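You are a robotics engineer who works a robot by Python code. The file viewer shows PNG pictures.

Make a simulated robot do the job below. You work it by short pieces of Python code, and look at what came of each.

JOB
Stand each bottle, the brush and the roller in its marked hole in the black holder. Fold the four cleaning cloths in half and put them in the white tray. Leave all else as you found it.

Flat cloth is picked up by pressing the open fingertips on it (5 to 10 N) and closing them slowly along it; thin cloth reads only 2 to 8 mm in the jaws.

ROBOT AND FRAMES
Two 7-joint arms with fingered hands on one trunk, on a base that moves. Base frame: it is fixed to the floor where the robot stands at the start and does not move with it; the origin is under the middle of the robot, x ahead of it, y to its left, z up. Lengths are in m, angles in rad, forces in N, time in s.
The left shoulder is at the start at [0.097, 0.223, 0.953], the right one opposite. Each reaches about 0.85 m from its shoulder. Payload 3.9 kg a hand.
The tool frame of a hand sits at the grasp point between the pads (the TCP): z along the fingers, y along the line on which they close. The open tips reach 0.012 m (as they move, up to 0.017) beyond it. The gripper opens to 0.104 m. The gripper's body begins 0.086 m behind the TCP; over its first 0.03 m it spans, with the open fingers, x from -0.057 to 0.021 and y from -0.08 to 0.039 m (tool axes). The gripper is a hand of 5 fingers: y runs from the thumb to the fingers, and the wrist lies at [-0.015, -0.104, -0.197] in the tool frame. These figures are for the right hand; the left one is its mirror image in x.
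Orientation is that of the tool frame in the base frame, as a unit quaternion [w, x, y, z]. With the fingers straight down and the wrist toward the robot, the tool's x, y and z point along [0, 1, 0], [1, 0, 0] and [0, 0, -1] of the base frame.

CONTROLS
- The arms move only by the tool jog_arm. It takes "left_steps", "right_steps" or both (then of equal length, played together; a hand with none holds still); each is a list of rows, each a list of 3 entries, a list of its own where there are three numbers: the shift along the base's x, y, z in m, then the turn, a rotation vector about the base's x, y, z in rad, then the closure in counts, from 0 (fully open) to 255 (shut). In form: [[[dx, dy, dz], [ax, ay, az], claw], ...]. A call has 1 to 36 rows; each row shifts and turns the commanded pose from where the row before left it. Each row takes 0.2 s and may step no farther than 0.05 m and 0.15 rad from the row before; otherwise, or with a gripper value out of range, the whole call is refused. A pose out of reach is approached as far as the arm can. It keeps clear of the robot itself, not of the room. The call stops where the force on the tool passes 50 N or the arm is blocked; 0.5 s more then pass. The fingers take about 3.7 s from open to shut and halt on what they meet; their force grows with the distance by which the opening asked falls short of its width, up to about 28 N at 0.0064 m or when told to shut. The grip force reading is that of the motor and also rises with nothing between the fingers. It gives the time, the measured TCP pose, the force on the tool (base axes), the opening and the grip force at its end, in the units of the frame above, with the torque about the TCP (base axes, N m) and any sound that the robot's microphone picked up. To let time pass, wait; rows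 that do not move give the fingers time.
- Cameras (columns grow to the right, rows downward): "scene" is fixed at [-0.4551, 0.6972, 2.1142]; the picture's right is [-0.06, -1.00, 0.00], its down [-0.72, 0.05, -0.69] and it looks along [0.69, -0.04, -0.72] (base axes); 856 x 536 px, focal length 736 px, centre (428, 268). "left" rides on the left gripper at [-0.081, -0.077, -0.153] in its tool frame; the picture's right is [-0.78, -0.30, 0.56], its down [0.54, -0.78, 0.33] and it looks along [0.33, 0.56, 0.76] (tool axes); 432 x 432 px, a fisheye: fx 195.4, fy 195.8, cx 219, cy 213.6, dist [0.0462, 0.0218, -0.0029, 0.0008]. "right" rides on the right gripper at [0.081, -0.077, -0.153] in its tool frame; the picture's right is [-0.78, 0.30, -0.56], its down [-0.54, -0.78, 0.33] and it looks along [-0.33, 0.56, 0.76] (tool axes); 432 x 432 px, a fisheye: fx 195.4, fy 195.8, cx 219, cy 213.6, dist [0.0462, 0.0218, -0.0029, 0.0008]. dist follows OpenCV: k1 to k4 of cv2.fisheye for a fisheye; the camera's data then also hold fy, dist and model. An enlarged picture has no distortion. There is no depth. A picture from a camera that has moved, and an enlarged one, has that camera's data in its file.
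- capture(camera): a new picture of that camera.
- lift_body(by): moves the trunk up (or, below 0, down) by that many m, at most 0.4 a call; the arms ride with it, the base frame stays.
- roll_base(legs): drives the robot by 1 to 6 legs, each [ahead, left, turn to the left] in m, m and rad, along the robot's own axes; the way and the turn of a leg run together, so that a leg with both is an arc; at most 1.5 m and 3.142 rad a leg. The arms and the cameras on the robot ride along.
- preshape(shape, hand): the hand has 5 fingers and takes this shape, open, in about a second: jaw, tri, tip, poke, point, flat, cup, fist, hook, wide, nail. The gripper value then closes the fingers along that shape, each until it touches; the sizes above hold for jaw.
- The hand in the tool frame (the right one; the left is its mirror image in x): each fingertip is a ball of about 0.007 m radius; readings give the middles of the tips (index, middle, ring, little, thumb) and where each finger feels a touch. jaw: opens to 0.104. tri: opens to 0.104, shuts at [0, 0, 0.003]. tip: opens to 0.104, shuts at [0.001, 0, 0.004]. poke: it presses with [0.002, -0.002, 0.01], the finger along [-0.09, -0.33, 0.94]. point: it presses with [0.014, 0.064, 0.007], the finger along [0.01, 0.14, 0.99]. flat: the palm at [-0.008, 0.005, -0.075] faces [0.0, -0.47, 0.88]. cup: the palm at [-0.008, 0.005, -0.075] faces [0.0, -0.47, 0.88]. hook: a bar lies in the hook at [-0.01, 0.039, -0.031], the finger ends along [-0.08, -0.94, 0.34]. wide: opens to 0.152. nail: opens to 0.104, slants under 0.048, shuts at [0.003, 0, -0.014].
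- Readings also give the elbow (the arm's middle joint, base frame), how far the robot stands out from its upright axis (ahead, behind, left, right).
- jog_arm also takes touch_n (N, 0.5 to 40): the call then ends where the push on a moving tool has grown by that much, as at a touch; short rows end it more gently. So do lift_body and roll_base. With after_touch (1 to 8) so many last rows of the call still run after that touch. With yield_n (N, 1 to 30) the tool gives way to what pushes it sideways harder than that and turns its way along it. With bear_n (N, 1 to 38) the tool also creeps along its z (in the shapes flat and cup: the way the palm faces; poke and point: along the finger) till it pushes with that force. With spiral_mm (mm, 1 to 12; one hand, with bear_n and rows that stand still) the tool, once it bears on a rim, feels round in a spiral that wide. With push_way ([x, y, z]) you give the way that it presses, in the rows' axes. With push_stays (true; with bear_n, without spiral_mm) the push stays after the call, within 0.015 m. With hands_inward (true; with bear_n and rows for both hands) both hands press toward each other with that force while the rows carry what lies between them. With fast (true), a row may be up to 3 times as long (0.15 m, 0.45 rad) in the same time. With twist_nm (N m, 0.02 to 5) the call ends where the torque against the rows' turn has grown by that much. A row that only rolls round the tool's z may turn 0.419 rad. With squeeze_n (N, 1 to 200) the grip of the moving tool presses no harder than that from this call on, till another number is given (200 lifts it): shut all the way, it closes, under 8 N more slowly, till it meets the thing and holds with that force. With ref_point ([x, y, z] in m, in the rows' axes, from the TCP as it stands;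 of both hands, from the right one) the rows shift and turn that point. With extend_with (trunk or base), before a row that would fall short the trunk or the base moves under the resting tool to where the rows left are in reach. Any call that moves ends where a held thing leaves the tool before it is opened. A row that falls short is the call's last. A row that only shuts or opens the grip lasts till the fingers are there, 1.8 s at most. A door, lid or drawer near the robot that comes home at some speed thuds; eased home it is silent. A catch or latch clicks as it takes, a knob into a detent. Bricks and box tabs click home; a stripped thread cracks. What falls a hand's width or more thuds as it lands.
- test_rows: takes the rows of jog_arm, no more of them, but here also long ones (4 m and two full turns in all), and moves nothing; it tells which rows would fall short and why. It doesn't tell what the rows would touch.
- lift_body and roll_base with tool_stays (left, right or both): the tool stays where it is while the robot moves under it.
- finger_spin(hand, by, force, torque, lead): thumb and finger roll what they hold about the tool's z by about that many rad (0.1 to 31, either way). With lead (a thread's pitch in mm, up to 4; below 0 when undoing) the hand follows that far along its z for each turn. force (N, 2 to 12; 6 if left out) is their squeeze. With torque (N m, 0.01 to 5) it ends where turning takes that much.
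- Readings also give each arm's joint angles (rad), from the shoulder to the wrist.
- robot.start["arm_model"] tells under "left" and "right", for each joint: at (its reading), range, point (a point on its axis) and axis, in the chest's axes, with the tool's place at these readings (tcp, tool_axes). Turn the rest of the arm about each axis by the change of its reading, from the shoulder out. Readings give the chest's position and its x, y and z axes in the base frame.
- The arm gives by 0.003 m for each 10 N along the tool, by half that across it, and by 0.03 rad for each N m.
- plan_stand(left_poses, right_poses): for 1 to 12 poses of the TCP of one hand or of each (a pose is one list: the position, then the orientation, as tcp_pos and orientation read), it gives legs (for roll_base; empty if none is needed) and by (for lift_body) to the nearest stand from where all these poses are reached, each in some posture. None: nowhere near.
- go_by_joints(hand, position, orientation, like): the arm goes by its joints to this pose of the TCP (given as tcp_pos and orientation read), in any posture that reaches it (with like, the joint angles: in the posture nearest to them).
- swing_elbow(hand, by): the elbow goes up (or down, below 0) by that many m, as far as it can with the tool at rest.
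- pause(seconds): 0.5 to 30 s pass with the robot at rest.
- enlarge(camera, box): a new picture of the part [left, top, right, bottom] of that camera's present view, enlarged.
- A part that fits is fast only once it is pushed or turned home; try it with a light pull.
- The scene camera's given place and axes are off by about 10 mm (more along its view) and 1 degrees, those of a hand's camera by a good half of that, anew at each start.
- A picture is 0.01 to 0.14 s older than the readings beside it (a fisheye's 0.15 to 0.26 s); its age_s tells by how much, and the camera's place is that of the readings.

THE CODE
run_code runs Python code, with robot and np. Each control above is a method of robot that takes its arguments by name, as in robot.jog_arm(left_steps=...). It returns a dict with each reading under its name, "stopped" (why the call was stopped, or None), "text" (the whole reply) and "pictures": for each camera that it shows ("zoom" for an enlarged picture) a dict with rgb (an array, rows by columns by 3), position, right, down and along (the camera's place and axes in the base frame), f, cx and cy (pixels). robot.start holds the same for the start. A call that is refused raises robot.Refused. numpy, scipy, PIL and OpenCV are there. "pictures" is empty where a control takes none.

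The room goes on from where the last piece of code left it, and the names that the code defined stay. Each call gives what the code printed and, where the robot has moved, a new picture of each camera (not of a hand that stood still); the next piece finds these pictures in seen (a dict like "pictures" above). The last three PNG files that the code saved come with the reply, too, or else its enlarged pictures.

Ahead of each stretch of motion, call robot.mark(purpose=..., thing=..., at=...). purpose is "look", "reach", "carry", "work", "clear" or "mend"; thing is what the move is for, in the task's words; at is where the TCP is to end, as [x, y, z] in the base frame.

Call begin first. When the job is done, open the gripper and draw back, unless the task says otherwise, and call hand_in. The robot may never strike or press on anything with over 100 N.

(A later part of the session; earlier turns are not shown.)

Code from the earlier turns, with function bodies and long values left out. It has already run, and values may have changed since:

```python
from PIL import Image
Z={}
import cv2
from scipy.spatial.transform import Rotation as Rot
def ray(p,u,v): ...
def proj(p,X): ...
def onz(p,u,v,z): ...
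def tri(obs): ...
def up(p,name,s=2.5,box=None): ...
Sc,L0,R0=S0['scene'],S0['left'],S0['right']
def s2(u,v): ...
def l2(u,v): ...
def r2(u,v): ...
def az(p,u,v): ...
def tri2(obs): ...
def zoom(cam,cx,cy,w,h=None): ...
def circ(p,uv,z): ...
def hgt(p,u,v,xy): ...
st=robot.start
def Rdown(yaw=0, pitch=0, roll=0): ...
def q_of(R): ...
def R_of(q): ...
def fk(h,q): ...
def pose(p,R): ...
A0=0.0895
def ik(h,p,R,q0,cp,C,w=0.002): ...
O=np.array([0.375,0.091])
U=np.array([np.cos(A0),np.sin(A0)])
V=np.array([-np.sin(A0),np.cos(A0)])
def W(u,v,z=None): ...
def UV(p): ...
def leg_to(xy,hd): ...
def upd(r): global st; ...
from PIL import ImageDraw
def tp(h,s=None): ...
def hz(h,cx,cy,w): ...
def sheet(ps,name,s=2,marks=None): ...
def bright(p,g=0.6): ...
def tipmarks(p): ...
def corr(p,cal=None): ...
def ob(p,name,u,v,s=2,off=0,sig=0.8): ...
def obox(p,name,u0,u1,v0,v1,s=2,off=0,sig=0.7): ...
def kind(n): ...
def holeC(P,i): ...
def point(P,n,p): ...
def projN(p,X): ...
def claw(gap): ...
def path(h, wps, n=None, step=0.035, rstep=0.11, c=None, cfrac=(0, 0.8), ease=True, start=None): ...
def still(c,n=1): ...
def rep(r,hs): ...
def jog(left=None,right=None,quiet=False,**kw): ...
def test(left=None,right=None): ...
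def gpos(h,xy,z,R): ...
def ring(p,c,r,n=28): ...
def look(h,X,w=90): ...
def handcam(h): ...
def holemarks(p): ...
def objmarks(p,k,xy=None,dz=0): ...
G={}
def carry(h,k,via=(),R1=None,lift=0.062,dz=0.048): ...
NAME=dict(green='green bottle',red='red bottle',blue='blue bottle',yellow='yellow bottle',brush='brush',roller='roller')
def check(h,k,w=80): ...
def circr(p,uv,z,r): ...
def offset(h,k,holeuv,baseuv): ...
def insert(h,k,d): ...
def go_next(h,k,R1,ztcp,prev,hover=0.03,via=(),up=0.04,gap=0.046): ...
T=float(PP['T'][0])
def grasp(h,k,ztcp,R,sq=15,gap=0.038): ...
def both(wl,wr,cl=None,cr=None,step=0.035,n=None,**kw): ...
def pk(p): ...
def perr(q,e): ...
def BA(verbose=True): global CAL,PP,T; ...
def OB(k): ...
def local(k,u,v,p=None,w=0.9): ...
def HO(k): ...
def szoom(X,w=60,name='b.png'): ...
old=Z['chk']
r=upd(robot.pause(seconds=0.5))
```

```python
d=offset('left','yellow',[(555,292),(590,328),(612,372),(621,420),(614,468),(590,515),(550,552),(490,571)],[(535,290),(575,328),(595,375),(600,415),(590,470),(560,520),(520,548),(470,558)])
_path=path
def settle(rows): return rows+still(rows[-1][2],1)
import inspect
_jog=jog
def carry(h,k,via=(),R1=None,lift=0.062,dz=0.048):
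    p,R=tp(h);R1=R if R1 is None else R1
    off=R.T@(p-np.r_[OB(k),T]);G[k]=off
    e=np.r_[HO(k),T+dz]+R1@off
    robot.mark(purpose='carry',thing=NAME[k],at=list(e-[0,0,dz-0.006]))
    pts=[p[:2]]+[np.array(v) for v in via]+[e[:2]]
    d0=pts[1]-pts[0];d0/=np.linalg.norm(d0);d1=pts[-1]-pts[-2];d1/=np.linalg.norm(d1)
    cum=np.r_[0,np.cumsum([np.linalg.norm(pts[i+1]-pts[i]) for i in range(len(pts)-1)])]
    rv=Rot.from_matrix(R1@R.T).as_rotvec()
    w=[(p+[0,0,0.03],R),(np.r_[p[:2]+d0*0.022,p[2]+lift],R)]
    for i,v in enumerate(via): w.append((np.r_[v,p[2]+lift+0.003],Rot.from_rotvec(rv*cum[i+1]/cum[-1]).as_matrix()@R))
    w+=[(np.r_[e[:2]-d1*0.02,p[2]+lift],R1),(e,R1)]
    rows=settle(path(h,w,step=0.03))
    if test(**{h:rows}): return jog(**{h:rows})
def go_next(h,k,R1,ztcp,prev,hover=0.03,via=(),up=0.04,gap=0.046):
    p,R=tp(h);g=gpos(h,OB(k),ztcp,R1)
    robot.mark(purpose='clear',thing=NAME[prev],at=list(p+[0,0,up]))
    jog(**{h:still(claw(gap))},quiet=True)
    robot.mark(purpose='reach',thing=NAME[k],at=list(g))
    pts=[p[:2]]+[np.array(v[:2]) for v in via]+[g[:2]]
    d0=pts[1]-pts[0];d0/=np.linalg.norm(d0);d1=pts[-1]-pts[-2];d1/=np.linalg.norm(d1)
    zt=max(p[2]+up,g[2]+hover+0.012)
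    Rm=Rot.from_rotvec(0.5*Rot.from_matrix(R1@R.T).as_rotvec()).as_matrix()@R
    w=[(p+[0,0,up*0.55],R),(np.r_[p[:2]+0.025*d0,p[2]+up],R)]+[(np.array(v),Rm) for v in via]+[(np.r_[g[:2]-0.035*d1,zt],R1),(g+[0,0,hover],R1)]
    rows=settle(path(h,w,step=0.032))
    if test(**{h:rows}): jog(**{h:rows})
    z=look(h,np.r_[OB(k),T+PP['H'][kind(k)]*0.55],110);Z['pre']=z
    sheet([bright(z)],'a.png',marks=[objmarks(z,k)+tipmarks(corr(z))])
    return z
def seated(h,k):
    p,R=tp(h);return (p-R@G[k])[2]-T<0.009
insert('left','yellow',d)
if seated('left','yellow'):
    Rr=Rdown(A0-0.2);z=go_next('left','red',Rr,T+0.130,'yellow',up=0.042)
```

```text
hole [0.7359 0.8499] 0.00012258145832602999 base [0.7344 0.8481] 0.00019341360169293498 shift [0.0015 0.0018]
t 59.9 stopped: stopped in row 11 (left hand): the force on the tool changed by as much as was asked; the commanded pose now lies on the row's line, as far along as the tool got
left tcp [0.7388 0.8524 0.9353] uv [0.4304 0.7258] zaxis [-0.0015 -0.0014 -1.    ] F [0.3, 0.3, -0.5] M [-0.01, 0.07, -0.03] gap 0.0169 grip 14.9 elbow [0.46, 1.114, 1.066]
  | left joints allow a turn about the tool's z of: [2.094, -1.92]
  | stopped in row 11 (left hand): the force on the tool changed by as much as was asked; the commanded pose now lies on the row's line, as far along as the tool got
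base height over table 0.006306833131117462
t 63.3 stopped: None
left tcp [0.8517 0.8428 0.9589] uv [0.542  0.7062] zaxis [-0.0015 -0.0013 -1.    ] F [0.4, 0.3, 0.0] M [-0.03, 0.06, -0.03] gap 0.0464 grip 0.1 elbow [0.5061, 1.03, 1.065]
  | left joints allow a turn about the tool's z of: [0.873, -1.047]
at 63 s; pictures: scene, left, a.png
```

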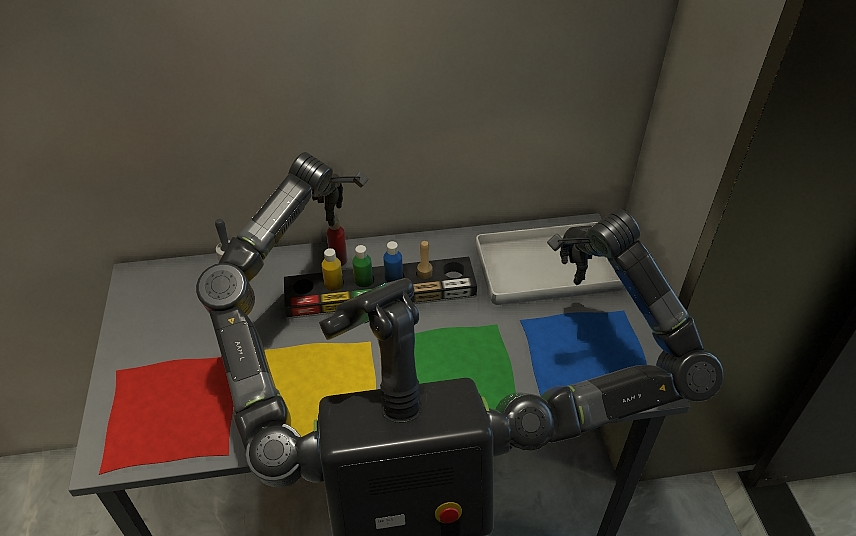

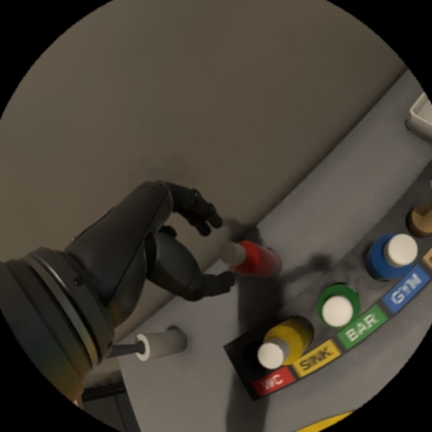

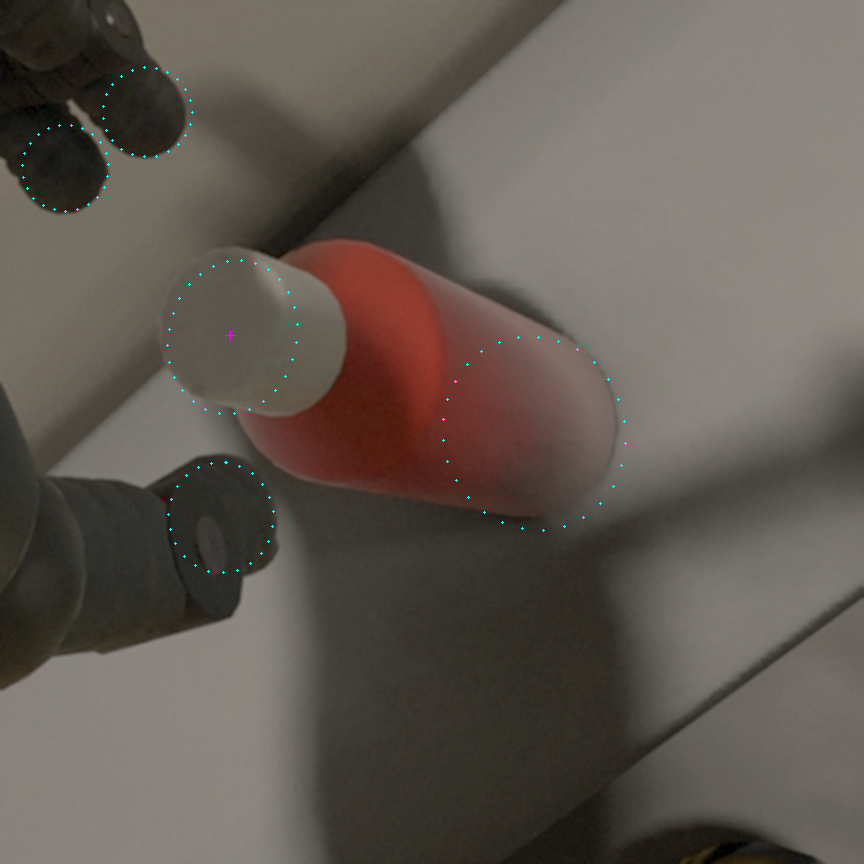

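```python
local('red',224,324)
HOFF=np.array([-0.0005,0.002])
r=grasp('left','red',T+0.130,Rr)
if 0.012<r['left_finger_gap']<0.026:
    carry('left','red',via=[W(0.505,0.78)],R1=Rdown(A0-0.1));check('left','red')
```

```text
red local [0.853  0.8435] model [0.8508 0.8434]
t 66.4 stopped: None
left tcp [0.8532 0.8435 0.9293] uv [0.5435 0.7067] zaxis [ 0.  0. -1.] F [0.5, 0.3, -0.3] M [-0.02, 0.07, -0.04] gap 0.0173 grip 10.7 elbow [0.508, 1.039, 1.05]
  | left joints allow a turn about the tool's z of: [1.047, -1.222]
[[-0.0091, 0.0163, 0.0034], [0.0091, 0.0151, 0.0039], [0.0254, -0.0082, -0.0607], [0.0354, -0.007, -0.0672], [-0.0002, -0.0171, 0.0032]]
t 68.6 stopped: None
left tcp [0.73   0.9224 0.9768] uv [0.4279 0.7963] zaxis [ 0.0071  0.0014 -1.    ] F [0.4, 0.7, -1.7] M [-0.09, 0.07, -0.06] gap 0.0163 grip 14.7 elbow [0.428, 1.147, 1.07]
  | left joints allow a turn about the tool's z of: [1.92, -1.92]
base predicted [0.7305 0.9226 0.8466] hole [0.7306 0.9204 0.8376]
at 69 s; pictures: scene, left, a.png
```

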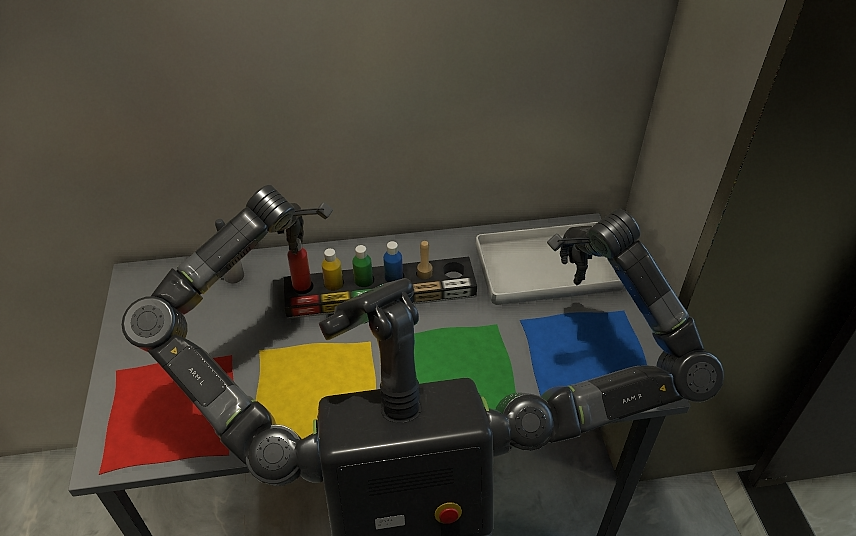

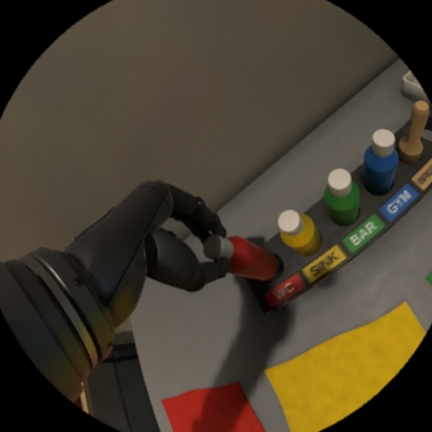

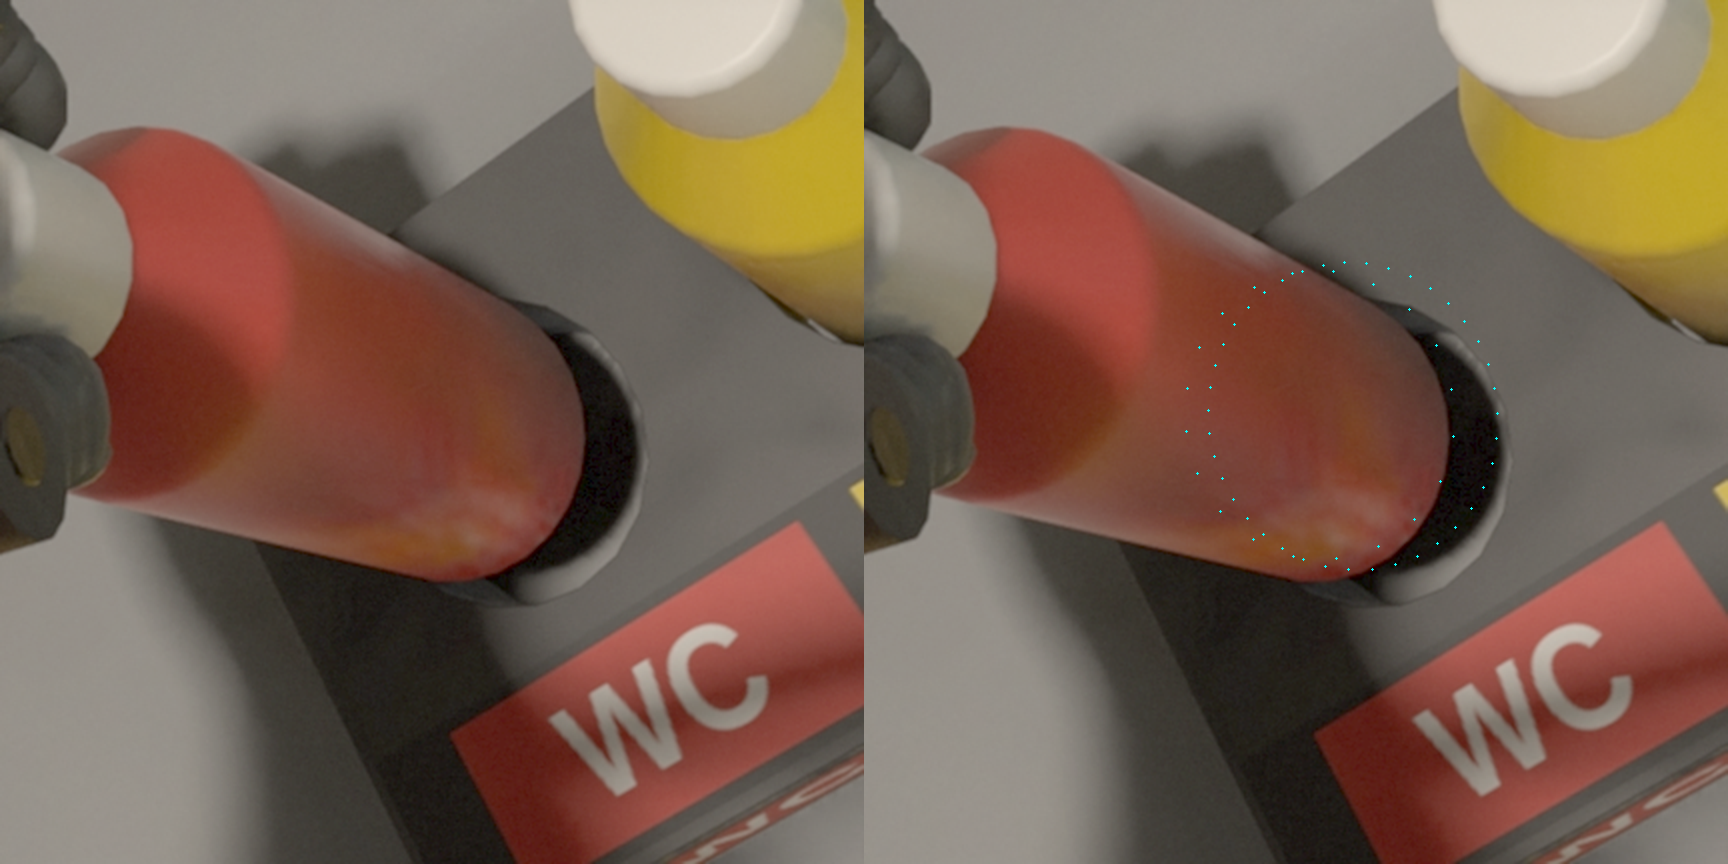

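```python
d=offset('left','red',[(520,302),(580,325),(620,365),(642,415),(647,465),(635,525),(605,570),(565,597),(520,604)],[(520,310),(557,345),(578,392),(584,440),(574,495),(545,543),(505,570),(455,582)])
z=szoom(holeC(PP,0)+[0,0,0.02],100)
```

```text
hole [0.7246 0.9213] 0.0007199228571311347 base [0.7278 0.9242] 0.00024278684228443495 shift [-0.0031 -0.003 ]
at 69 s; pictures: b.png
```

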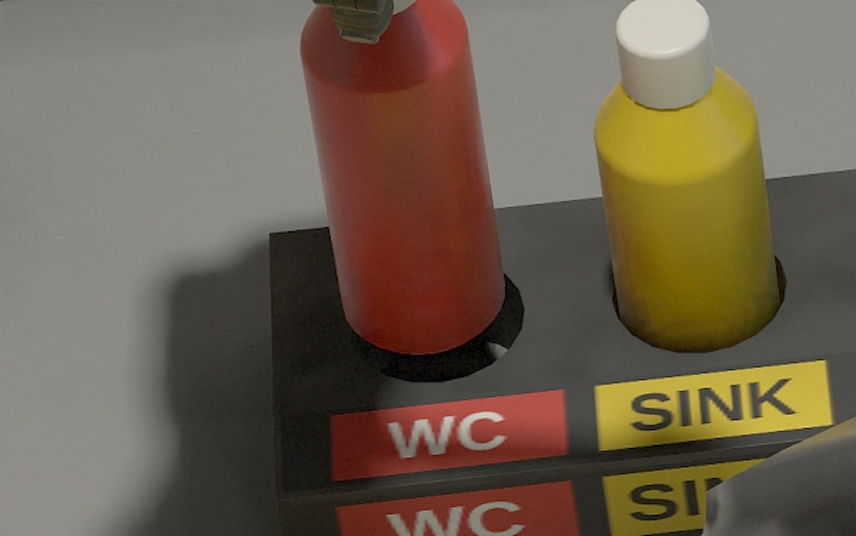

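```python
insert('left','red',np.array([0.0008,-0.0024]))
if seated('left','red'):
    Rro=Rdown(A0+0.05);z=go_next('left','roller',Rro,T+0.166,'red',hover=0.035,up=0.06)
```

```text
t 71.4 stopped: stopped in row 11 (left hand): the force on the tool changed by as much as was asked; the commanded pose now lies on the row's line, as far along as the tool got
left tcp [0.731  0.9208 0.9355] uv [0.4287 0.7947] zaxis [ 0.0043  0.0014 -1.    ] F [0.1, 0.3, -1.0] M [-0.01, 0.0, 0.0] gap 0.0164 grip 15.1 elbow [0.428, 1.154, 1.054]
  | left joints allow a turn about the tool's z of: [2.094, -2.094]
  | stopped in row 11 (left hand): the force on the tool changed by as much as was asked; the commanded pose now lies on the row's line, as far along as the tool got
base height over table 0.006200537048671406
t 76.0 stopped: None
left tcp [0.8108 1.1002 0.9992] uv [0.5243 0.9662] zaxis [ 0.  0. -1.] F [0.4, 0.5, -0.2] M [-0.07, 0.02, -0.03] gap 0.0453 grip 0.1 elbow [0.435, 1.144, 1.063]
  | left joints allow a turn about the tool's z of: [0.698, -1.396]
at 76 s; pictures: scene, left, a.png
```

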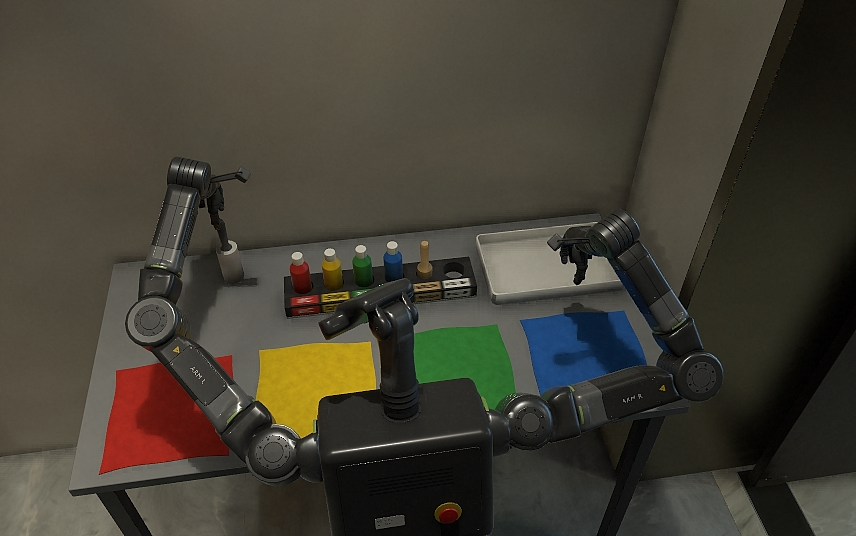

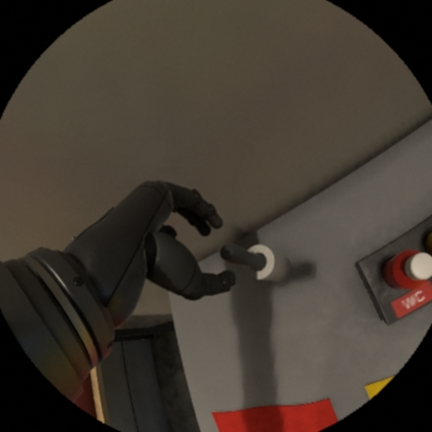

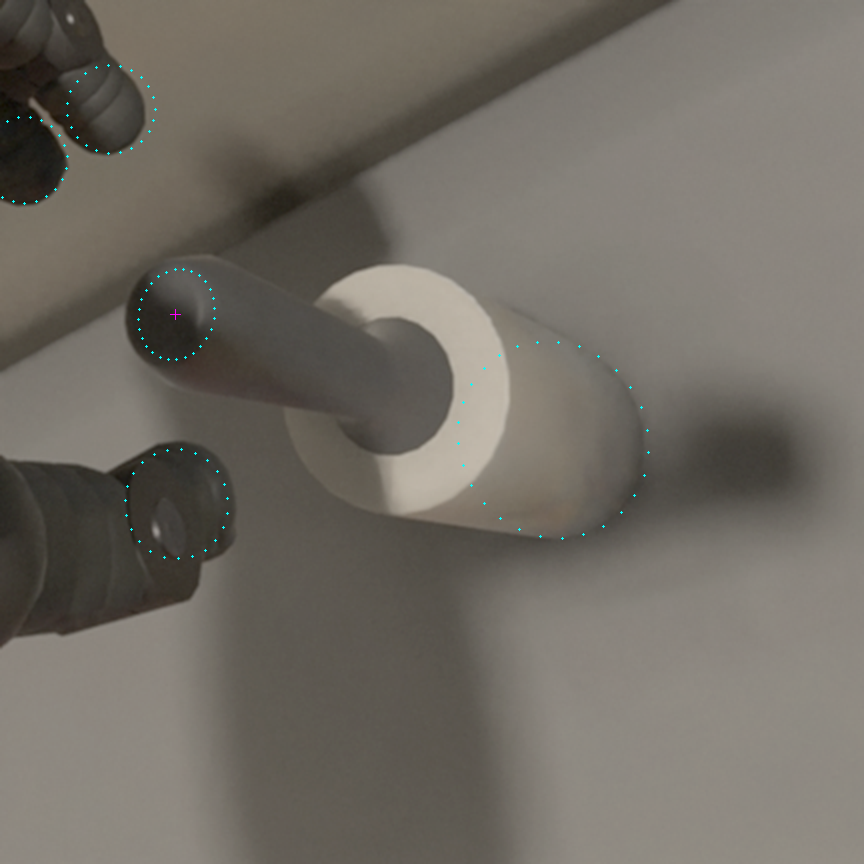

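```python
local('roller',166,313)
HOFF=np.array([-0.0005,0.001])
r=grasp('left','roller',T+0.166,Rro)
if 0.008<r['left_finger_gap']<0.026:
    carry('left','roller',via=[W(0.40,0.89),W(0.345,0.79),W(0.34,0.56),W(0.365,0.45)],R1=Rdown(A0-0.45));check('left','roller')
    z=szoom(holeC(PP,5)+[0,0,0.02],100)
```

```text
roller local [0.8109 1.1004] model [0.8102 1.0988]
t 79.3 stopped: None
left tcp [0.8115 1.0997 0.966 ] uv [0.5249 0.9656] zaxis [ 0.  0. -1.] F [0.2, 0.0, 0.4] M [0.0, 0.06, 0.01] gap 0.0126 grip 11.0 elbow [0.428, 1.156, 1.049]
  | left joints allow a turn about the tool's z of: [0.873, -1.396]
[[-0.0093, 0.013, 0.0038], [0.0089, 0.0117, 0.0036], [0.0245, -0.0061, -0.0608], [0.0362, -0.0069, -0.0668], [-0.0005, -0.0152, 0.0034]]
left hand would fall short: row 25, 26 (row 25: the arm would meet the robot's body; short by 0.005 m and 0.0 rad; the last pose is in reach with the trunk moved by 0.05 m; with extend_with the robot looks for a place from which the rows are in reach)
left fingertips at the last pose, as now bent (base frame): [[0.773, 0.549, 1.009], [0.778, 0.566, 1.009], [0.766, 0.588, 1.074], [0.77, 0.598, 1.08], [0.748, 0.566, 1.01]]
base predicted [0.8109 1.1003 0.7991] hole [0.7642 0.5617 0.8376]
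at 79 s; pictures: scene, left, a.png, b.png
```

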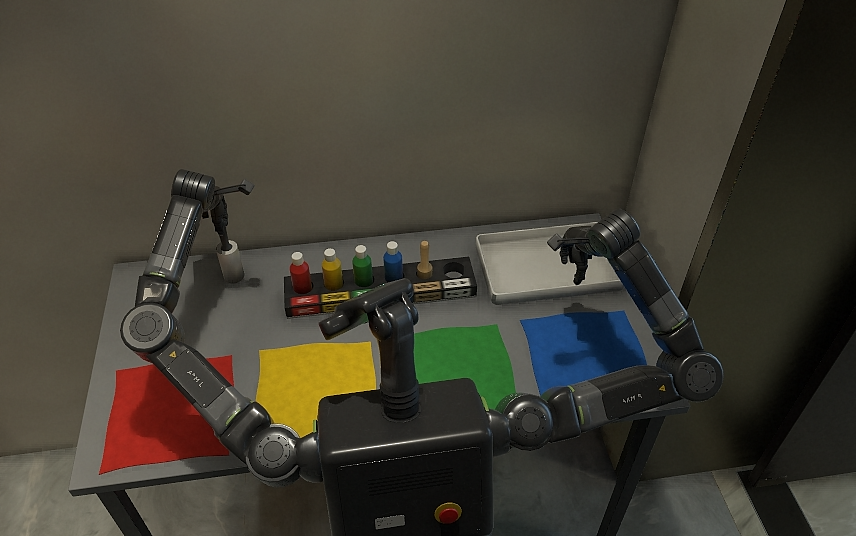

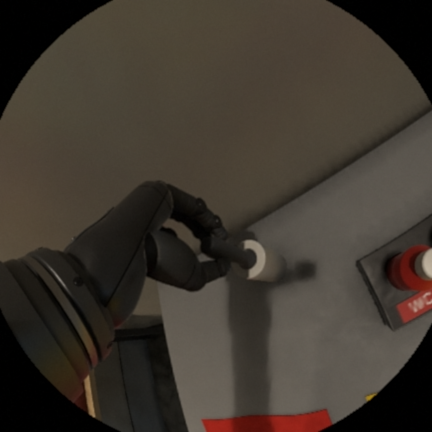

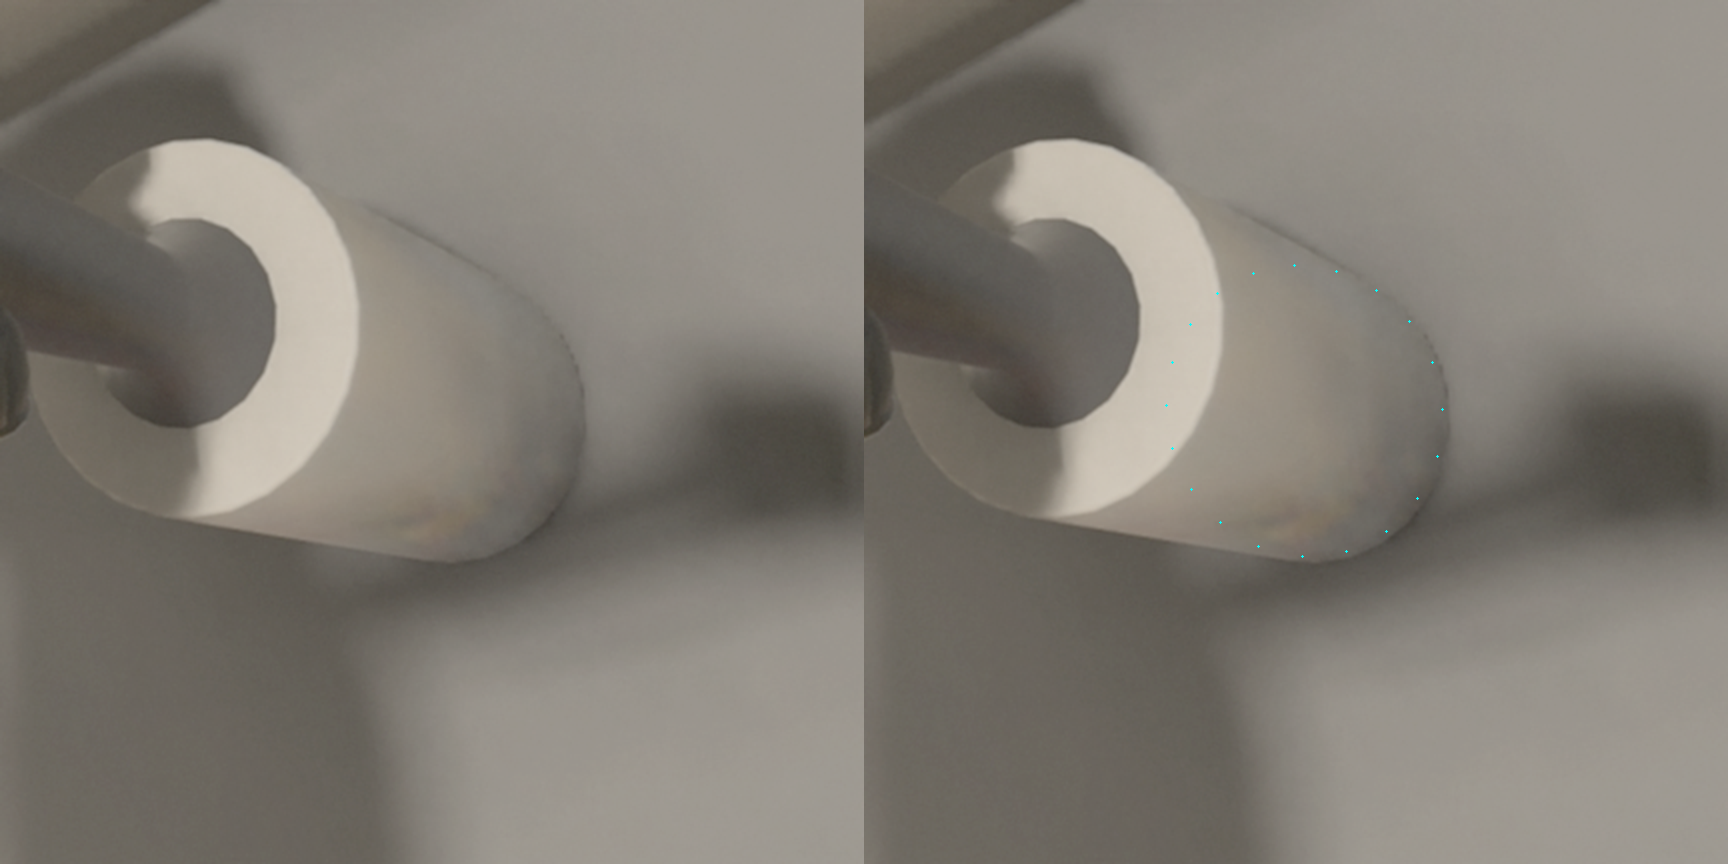

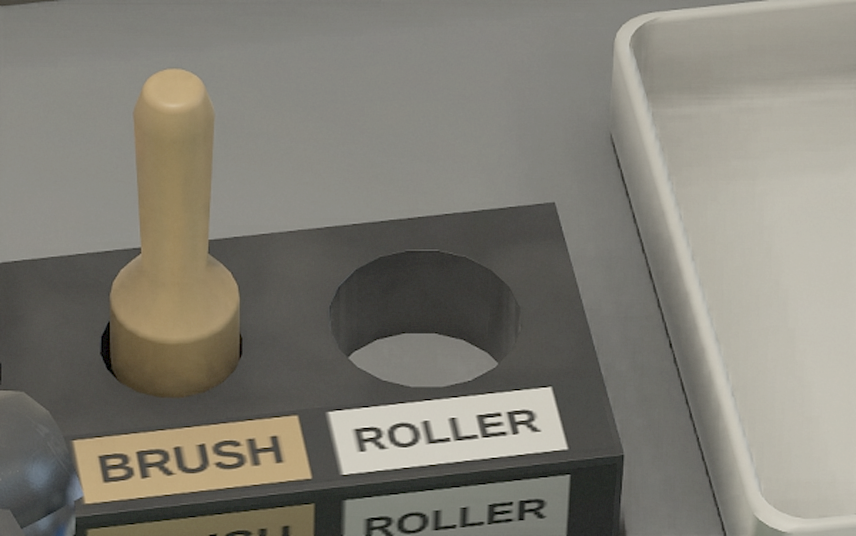

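```python
def carry_rows(h,k,via=(),R1=None,lift=0.062,dz=0.048):
    p,R=tp(h);R1=R if R1 is None else R1
    off=R.T@(p-np.r_[OB(k),T]);G[k]=off
    e=np.r_[HO(k),T+dz]+R1@off
    pts=[p[:2]]+[np.array(v) for v in via]+[e[:2]]
    d0=pts[1]-pts[0];d0/=np.linalg.norm(d0);d1=pts[-1]-pts[-2];d1/=np.linalg.norm(d1)
    cum=np.r_[0,np.cumsum([np.linalg.norm(pts[i+1]-pts[i]) for i in range(len(pts)-1)])]
    rv=Rot.from_matrix(R1@R.T).as_rotvec()
    w=[(p+[0,0,0.03],R),(np.r_[p[:2]+d0*0.022,p[2]+lift],R)]
    for i,v in enumerate(via): w.append((np.r_[v,p[2]+lift+0.003],Rot.from_rotvec(rv*cum[i+1]/cum[-1]).as_matrix()@R))
    w+=[(np.r_[e[:2]-d1*0.02,p[2]+lift],R1),(e,R1)]
    return path(h,w,step=0.03),e
via=[W(0.41,0.89),W(0.355,0.79),W(0.355,0.56),W(0.375,0.455)]
for yaw in [-0.45,-0.7,-0.9]:
    rows,e=carry_rows('left','roller',via,Rdown(A0+yaw),lift=0.056)
    print(yaw,len(rows),test(left=rows+[[[0,0,-0.045],[0,0,0],255]]))
```

```text
left hand would fall short: row 25 (row 25: the arm would meet the robot's body; short by 0.01 m and 0.0 rad; another posture of the arm reaches the last pose; with extend_with the robot looks for a place from which the rows are in reach)
left fingertips at the last pose, as now bent (base frame): [[0.773, 0.549, 0.964], [0.778, 0.566, 0.964], [0.766, 0.588, 1.029], [0.77, 0.598, 1.035], [0.749, 0.566, 0.965]]
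-0.45 25 False
-0.7 25 True
-0.9 25 True
at 79 s; pictures: scene
```

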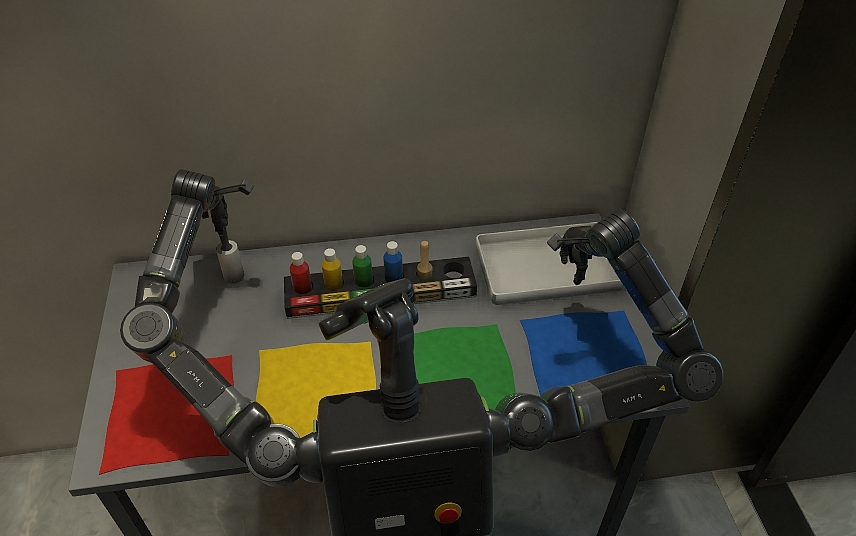

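```python
rows,e=carry_rows('left','roller',via,Rdown(A0-0.75),lift=0.058)
robot.mark(purpose='carry',thing='roller',at=list(e-[0,0,0.042]))
if test(left=rows):
    jog(left=rows+still(255,2));check('left','roller');z=szoom(holeC(PP,5)+[0,0,0.02],100)
```

```text
t 84.9 stopped: None
left tcp [0.7635 0.5612 1.0126] uv [0.429  0.4336] zaxis [-0.0071  0.0009 -1.    ] F [0.3, 0.4, -0.8] M [-0.05, 0.06, -0.03] gap 0.0132 grip 15.3 elbow [0.499, 0.849, 1.101]
  | left joints allow a turn about the tool's z of: [0.175, -0.175]
base predicted [0.7623 0.5622 0.8457] hole [0.7642 0.5617 0.8376]
at 85 s; pictures: scene, left, a.png, b.png
```

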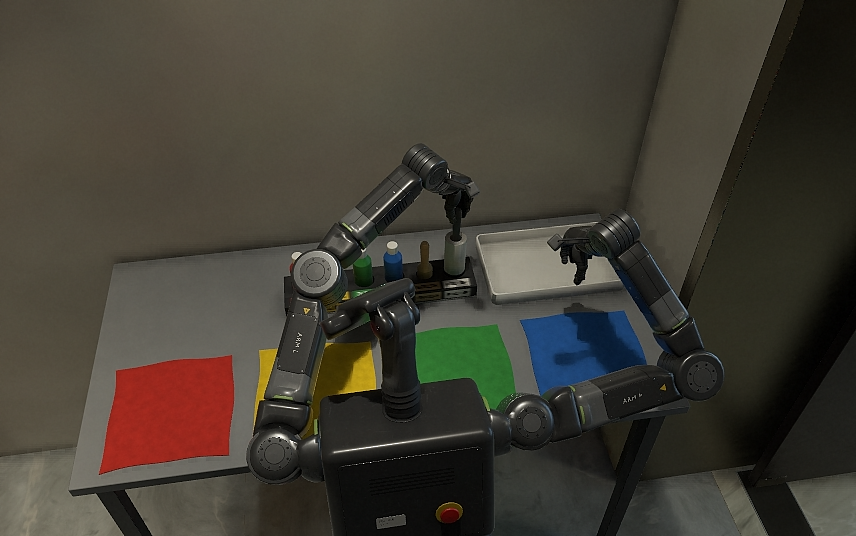

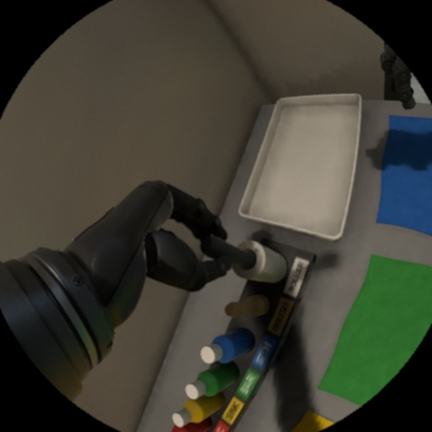

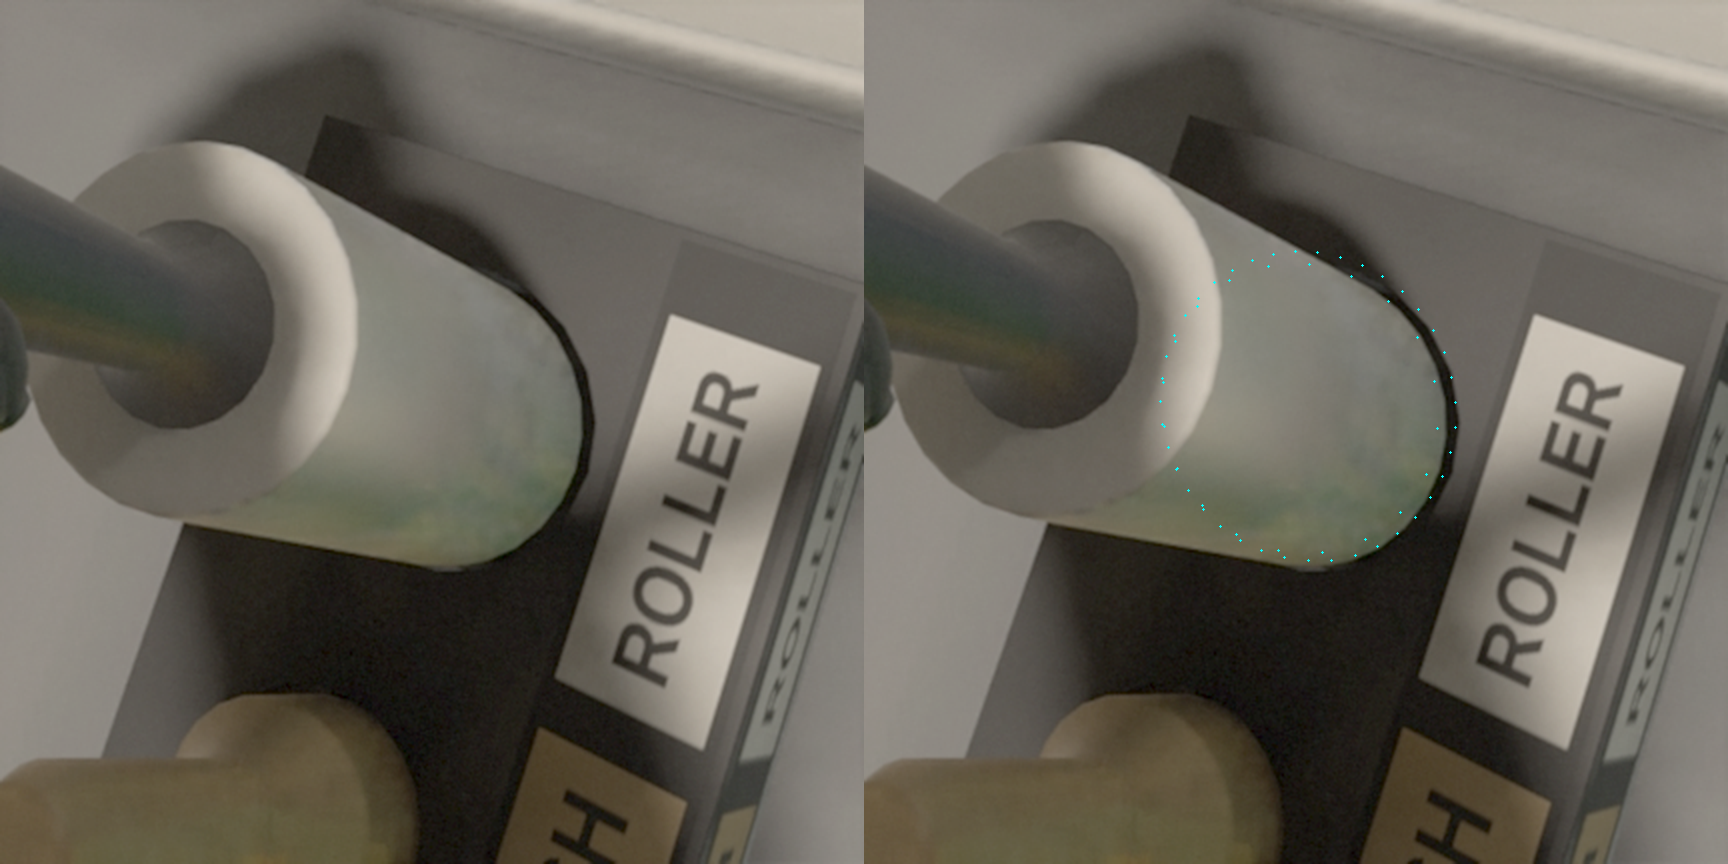

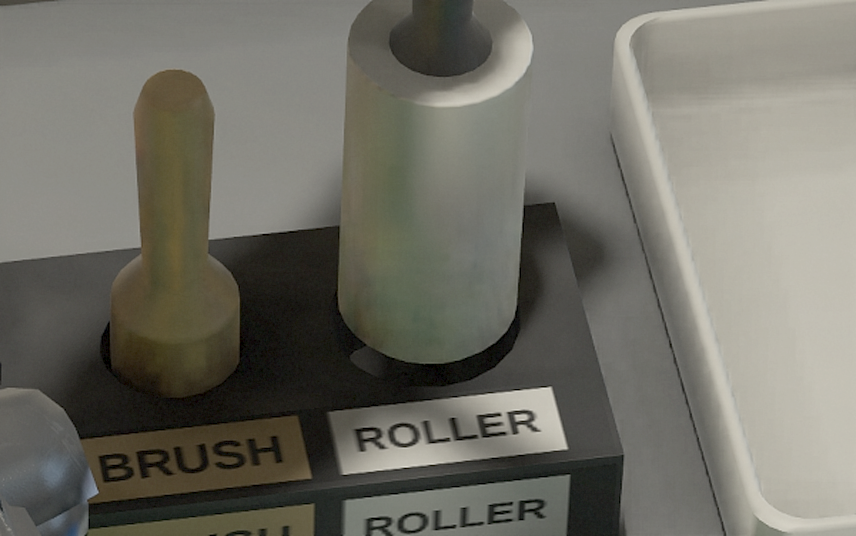

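```python
d=offset('left','roller',[(520,285),(560,322),(585,370),(594,420),(587,470),(565,520),(520,556),(470,571)],[(515,295),(552,332),(575,378),(582,425),(574,475),(550,520),(510,553),(455,569)])
insert('left','roller',0.5*(d+np.array([0.0008,0.0004])))
```

```text
hole [0.7629 0.5632] 0.00032867997832905504 base [0.7598 0.5633] 0.00038330229339609764 shift [ 0.0031 -0.0001]
t 87.6 stopped: stopped in row 11 (left hand): the force on the tool changed by as much as was asked; the commanded pose now lies on the row's line, as far along as the tool got
left tcp [0.7656 0.5613 0.9717] uv [0.4311 0.4335] zaxis [-0.0072  0.0009 -1.    ] F [0.3, 0.3, 0.1] M [-0.02, 0.05, -0.03] gap 0.0138 grip 15.3 elbow [0.513, 0.868, 1.082]
  | left joints allow a turn about the tool's z of: [0.524, -0.349]
  | stopped in row 11 (left hand): the force on the tool changed by as much as was asked; the commanded pose now lies on the row's line, as far along as the tool got
base height over table 0.0057053597411304
at 88 s; pictures: scene, left
```

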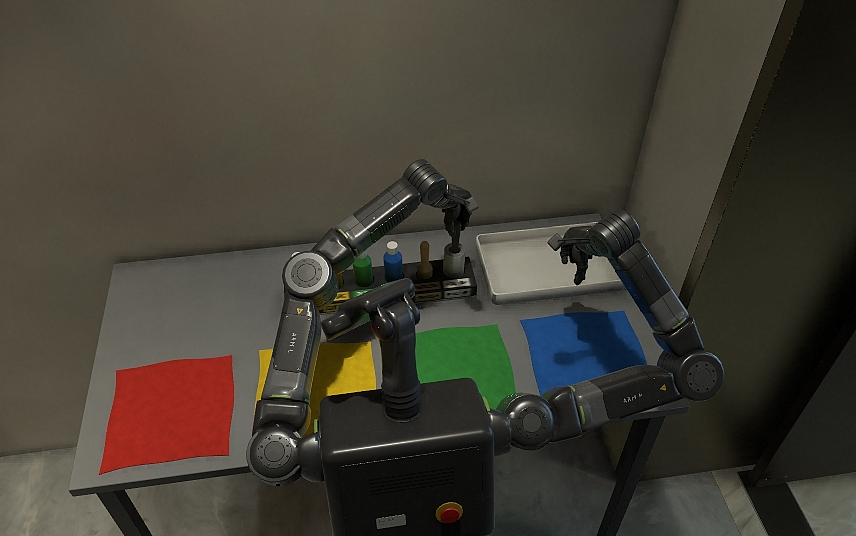

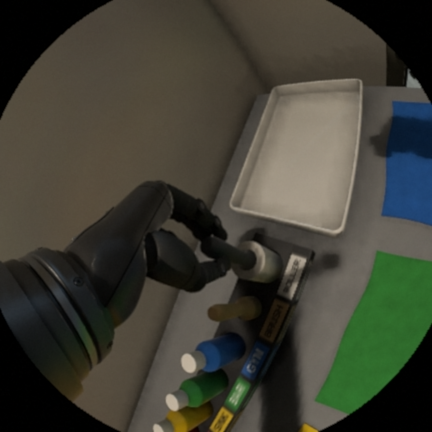

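```python
def projAll(p,X):
    X=X-p['position'];c=np.stack([X@p['right'],X@p['down'],X@p['along']],-1)
    if p.get('model')=='fisheye':
        r=np.hypot(c[...,0],c[...,1])+1e-9;th=np.arctan2(r,c[...,2]);k=p['dist'];rd=th*(1+k[0]*th**2+k[1]*th**4+k[2]*th**6+k[3]*th**8)
        return p['cx']+p['f']*rd*c[...,0]/r,p['cy']+p['fy']*rd*c[...,1]/r
    return p['cx']+p['f']*c[...,0]/c[...,2],p['cy']+p['f']*c[...,1]/c[...,2]
def ortho(p,u0,u1,v0,v1,z,res=0.0005,grid=0.05):
    uu=np.arange(u1,u0,-res);vv=np.arange(v1,v0,-res);Ug,Vg=np.meshgrid(uu,vv,indexing='ij')
    X=np.concatenate([O+Ug[...,None]*U+Vg[...,None]*V,np.full(Ug.shape+(1,),z)],-1)
    a,b=projAll(corr(p),X);im=cv2.remap(p['rgb'],(a-0.5).astype(np.float32),(b-0.5).astype(np.float32),cv2.INTER_CUBIC)
    raw=im.copy();im=Image.fromarray(im);d=ImageDraw.Draw(im)
    if grid:
        for u in np.arange(np.ceil(u0/grid)*grid,u1,grid):
            d.text((2,(u1-u)/res-5),'%.2f'%u,fill=(255,255,0))
            for v in np.arange(np.ceil(v0/grid)*grid,v1,grid):
                x,y=(v1-v)/res,(u1-u)/res;d.line([x-3,y,x+3,y],fill=(255,0,255));d.line([x,y-3,x,y+3],fill=(255,0,255))
        for v in np.arange(np.ceil(v0/grid)*grid,v1,grid): d.text(((v1-v)/res-10,2),'%.2f'%v,fill=(255,255,0))
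    return im,raw
for k in sorted(PP):
    if k.startswith('c_'): print(k,UV(PP[k]))
zt=zoom('scene',552,262,180)
ortho(Z['tray'],0.28,0.64,-0.03,0.42,T+0.04)[0].save('a.png')
zl=hz('left',297,155,170);ortho(zl,0.28,0.64,-0.03,0.42,T+0.04)[0].save('b.png')
print(UV(st['robot x, y, heading'][:2]),st['robot x, y, heading'])
```

```text
c_bFL [0.2824 0.3045]
c_bFR [0.2748 0.0553]
c_bNL [0.031  0.3135]
c_bNR [0.0237 0.0654]
c_gFL [0.2766 0.608 ]
c_gFR [0.2775 0.3592]
c_gNL [0.0251 0.6088]
c_gNR [0.0268 0.3614]
c_rFL [0.271  1.2104]
c_rFR [0.2759 0.9608]
c_rNL [0.0201 1.2052]
c_rNR [0.0253 0.9577]
c_yFL [0.2825 0.9005]
c_yFR [0.2699 0.6519]
c_yNL [0.0311 0.9156]
c_yNR [0.0183 0.6673]
[-0.1814  0.621 ] [0.1388, 0.6933, 0.104]
at 88 s; pictures: a.png, b.png
```

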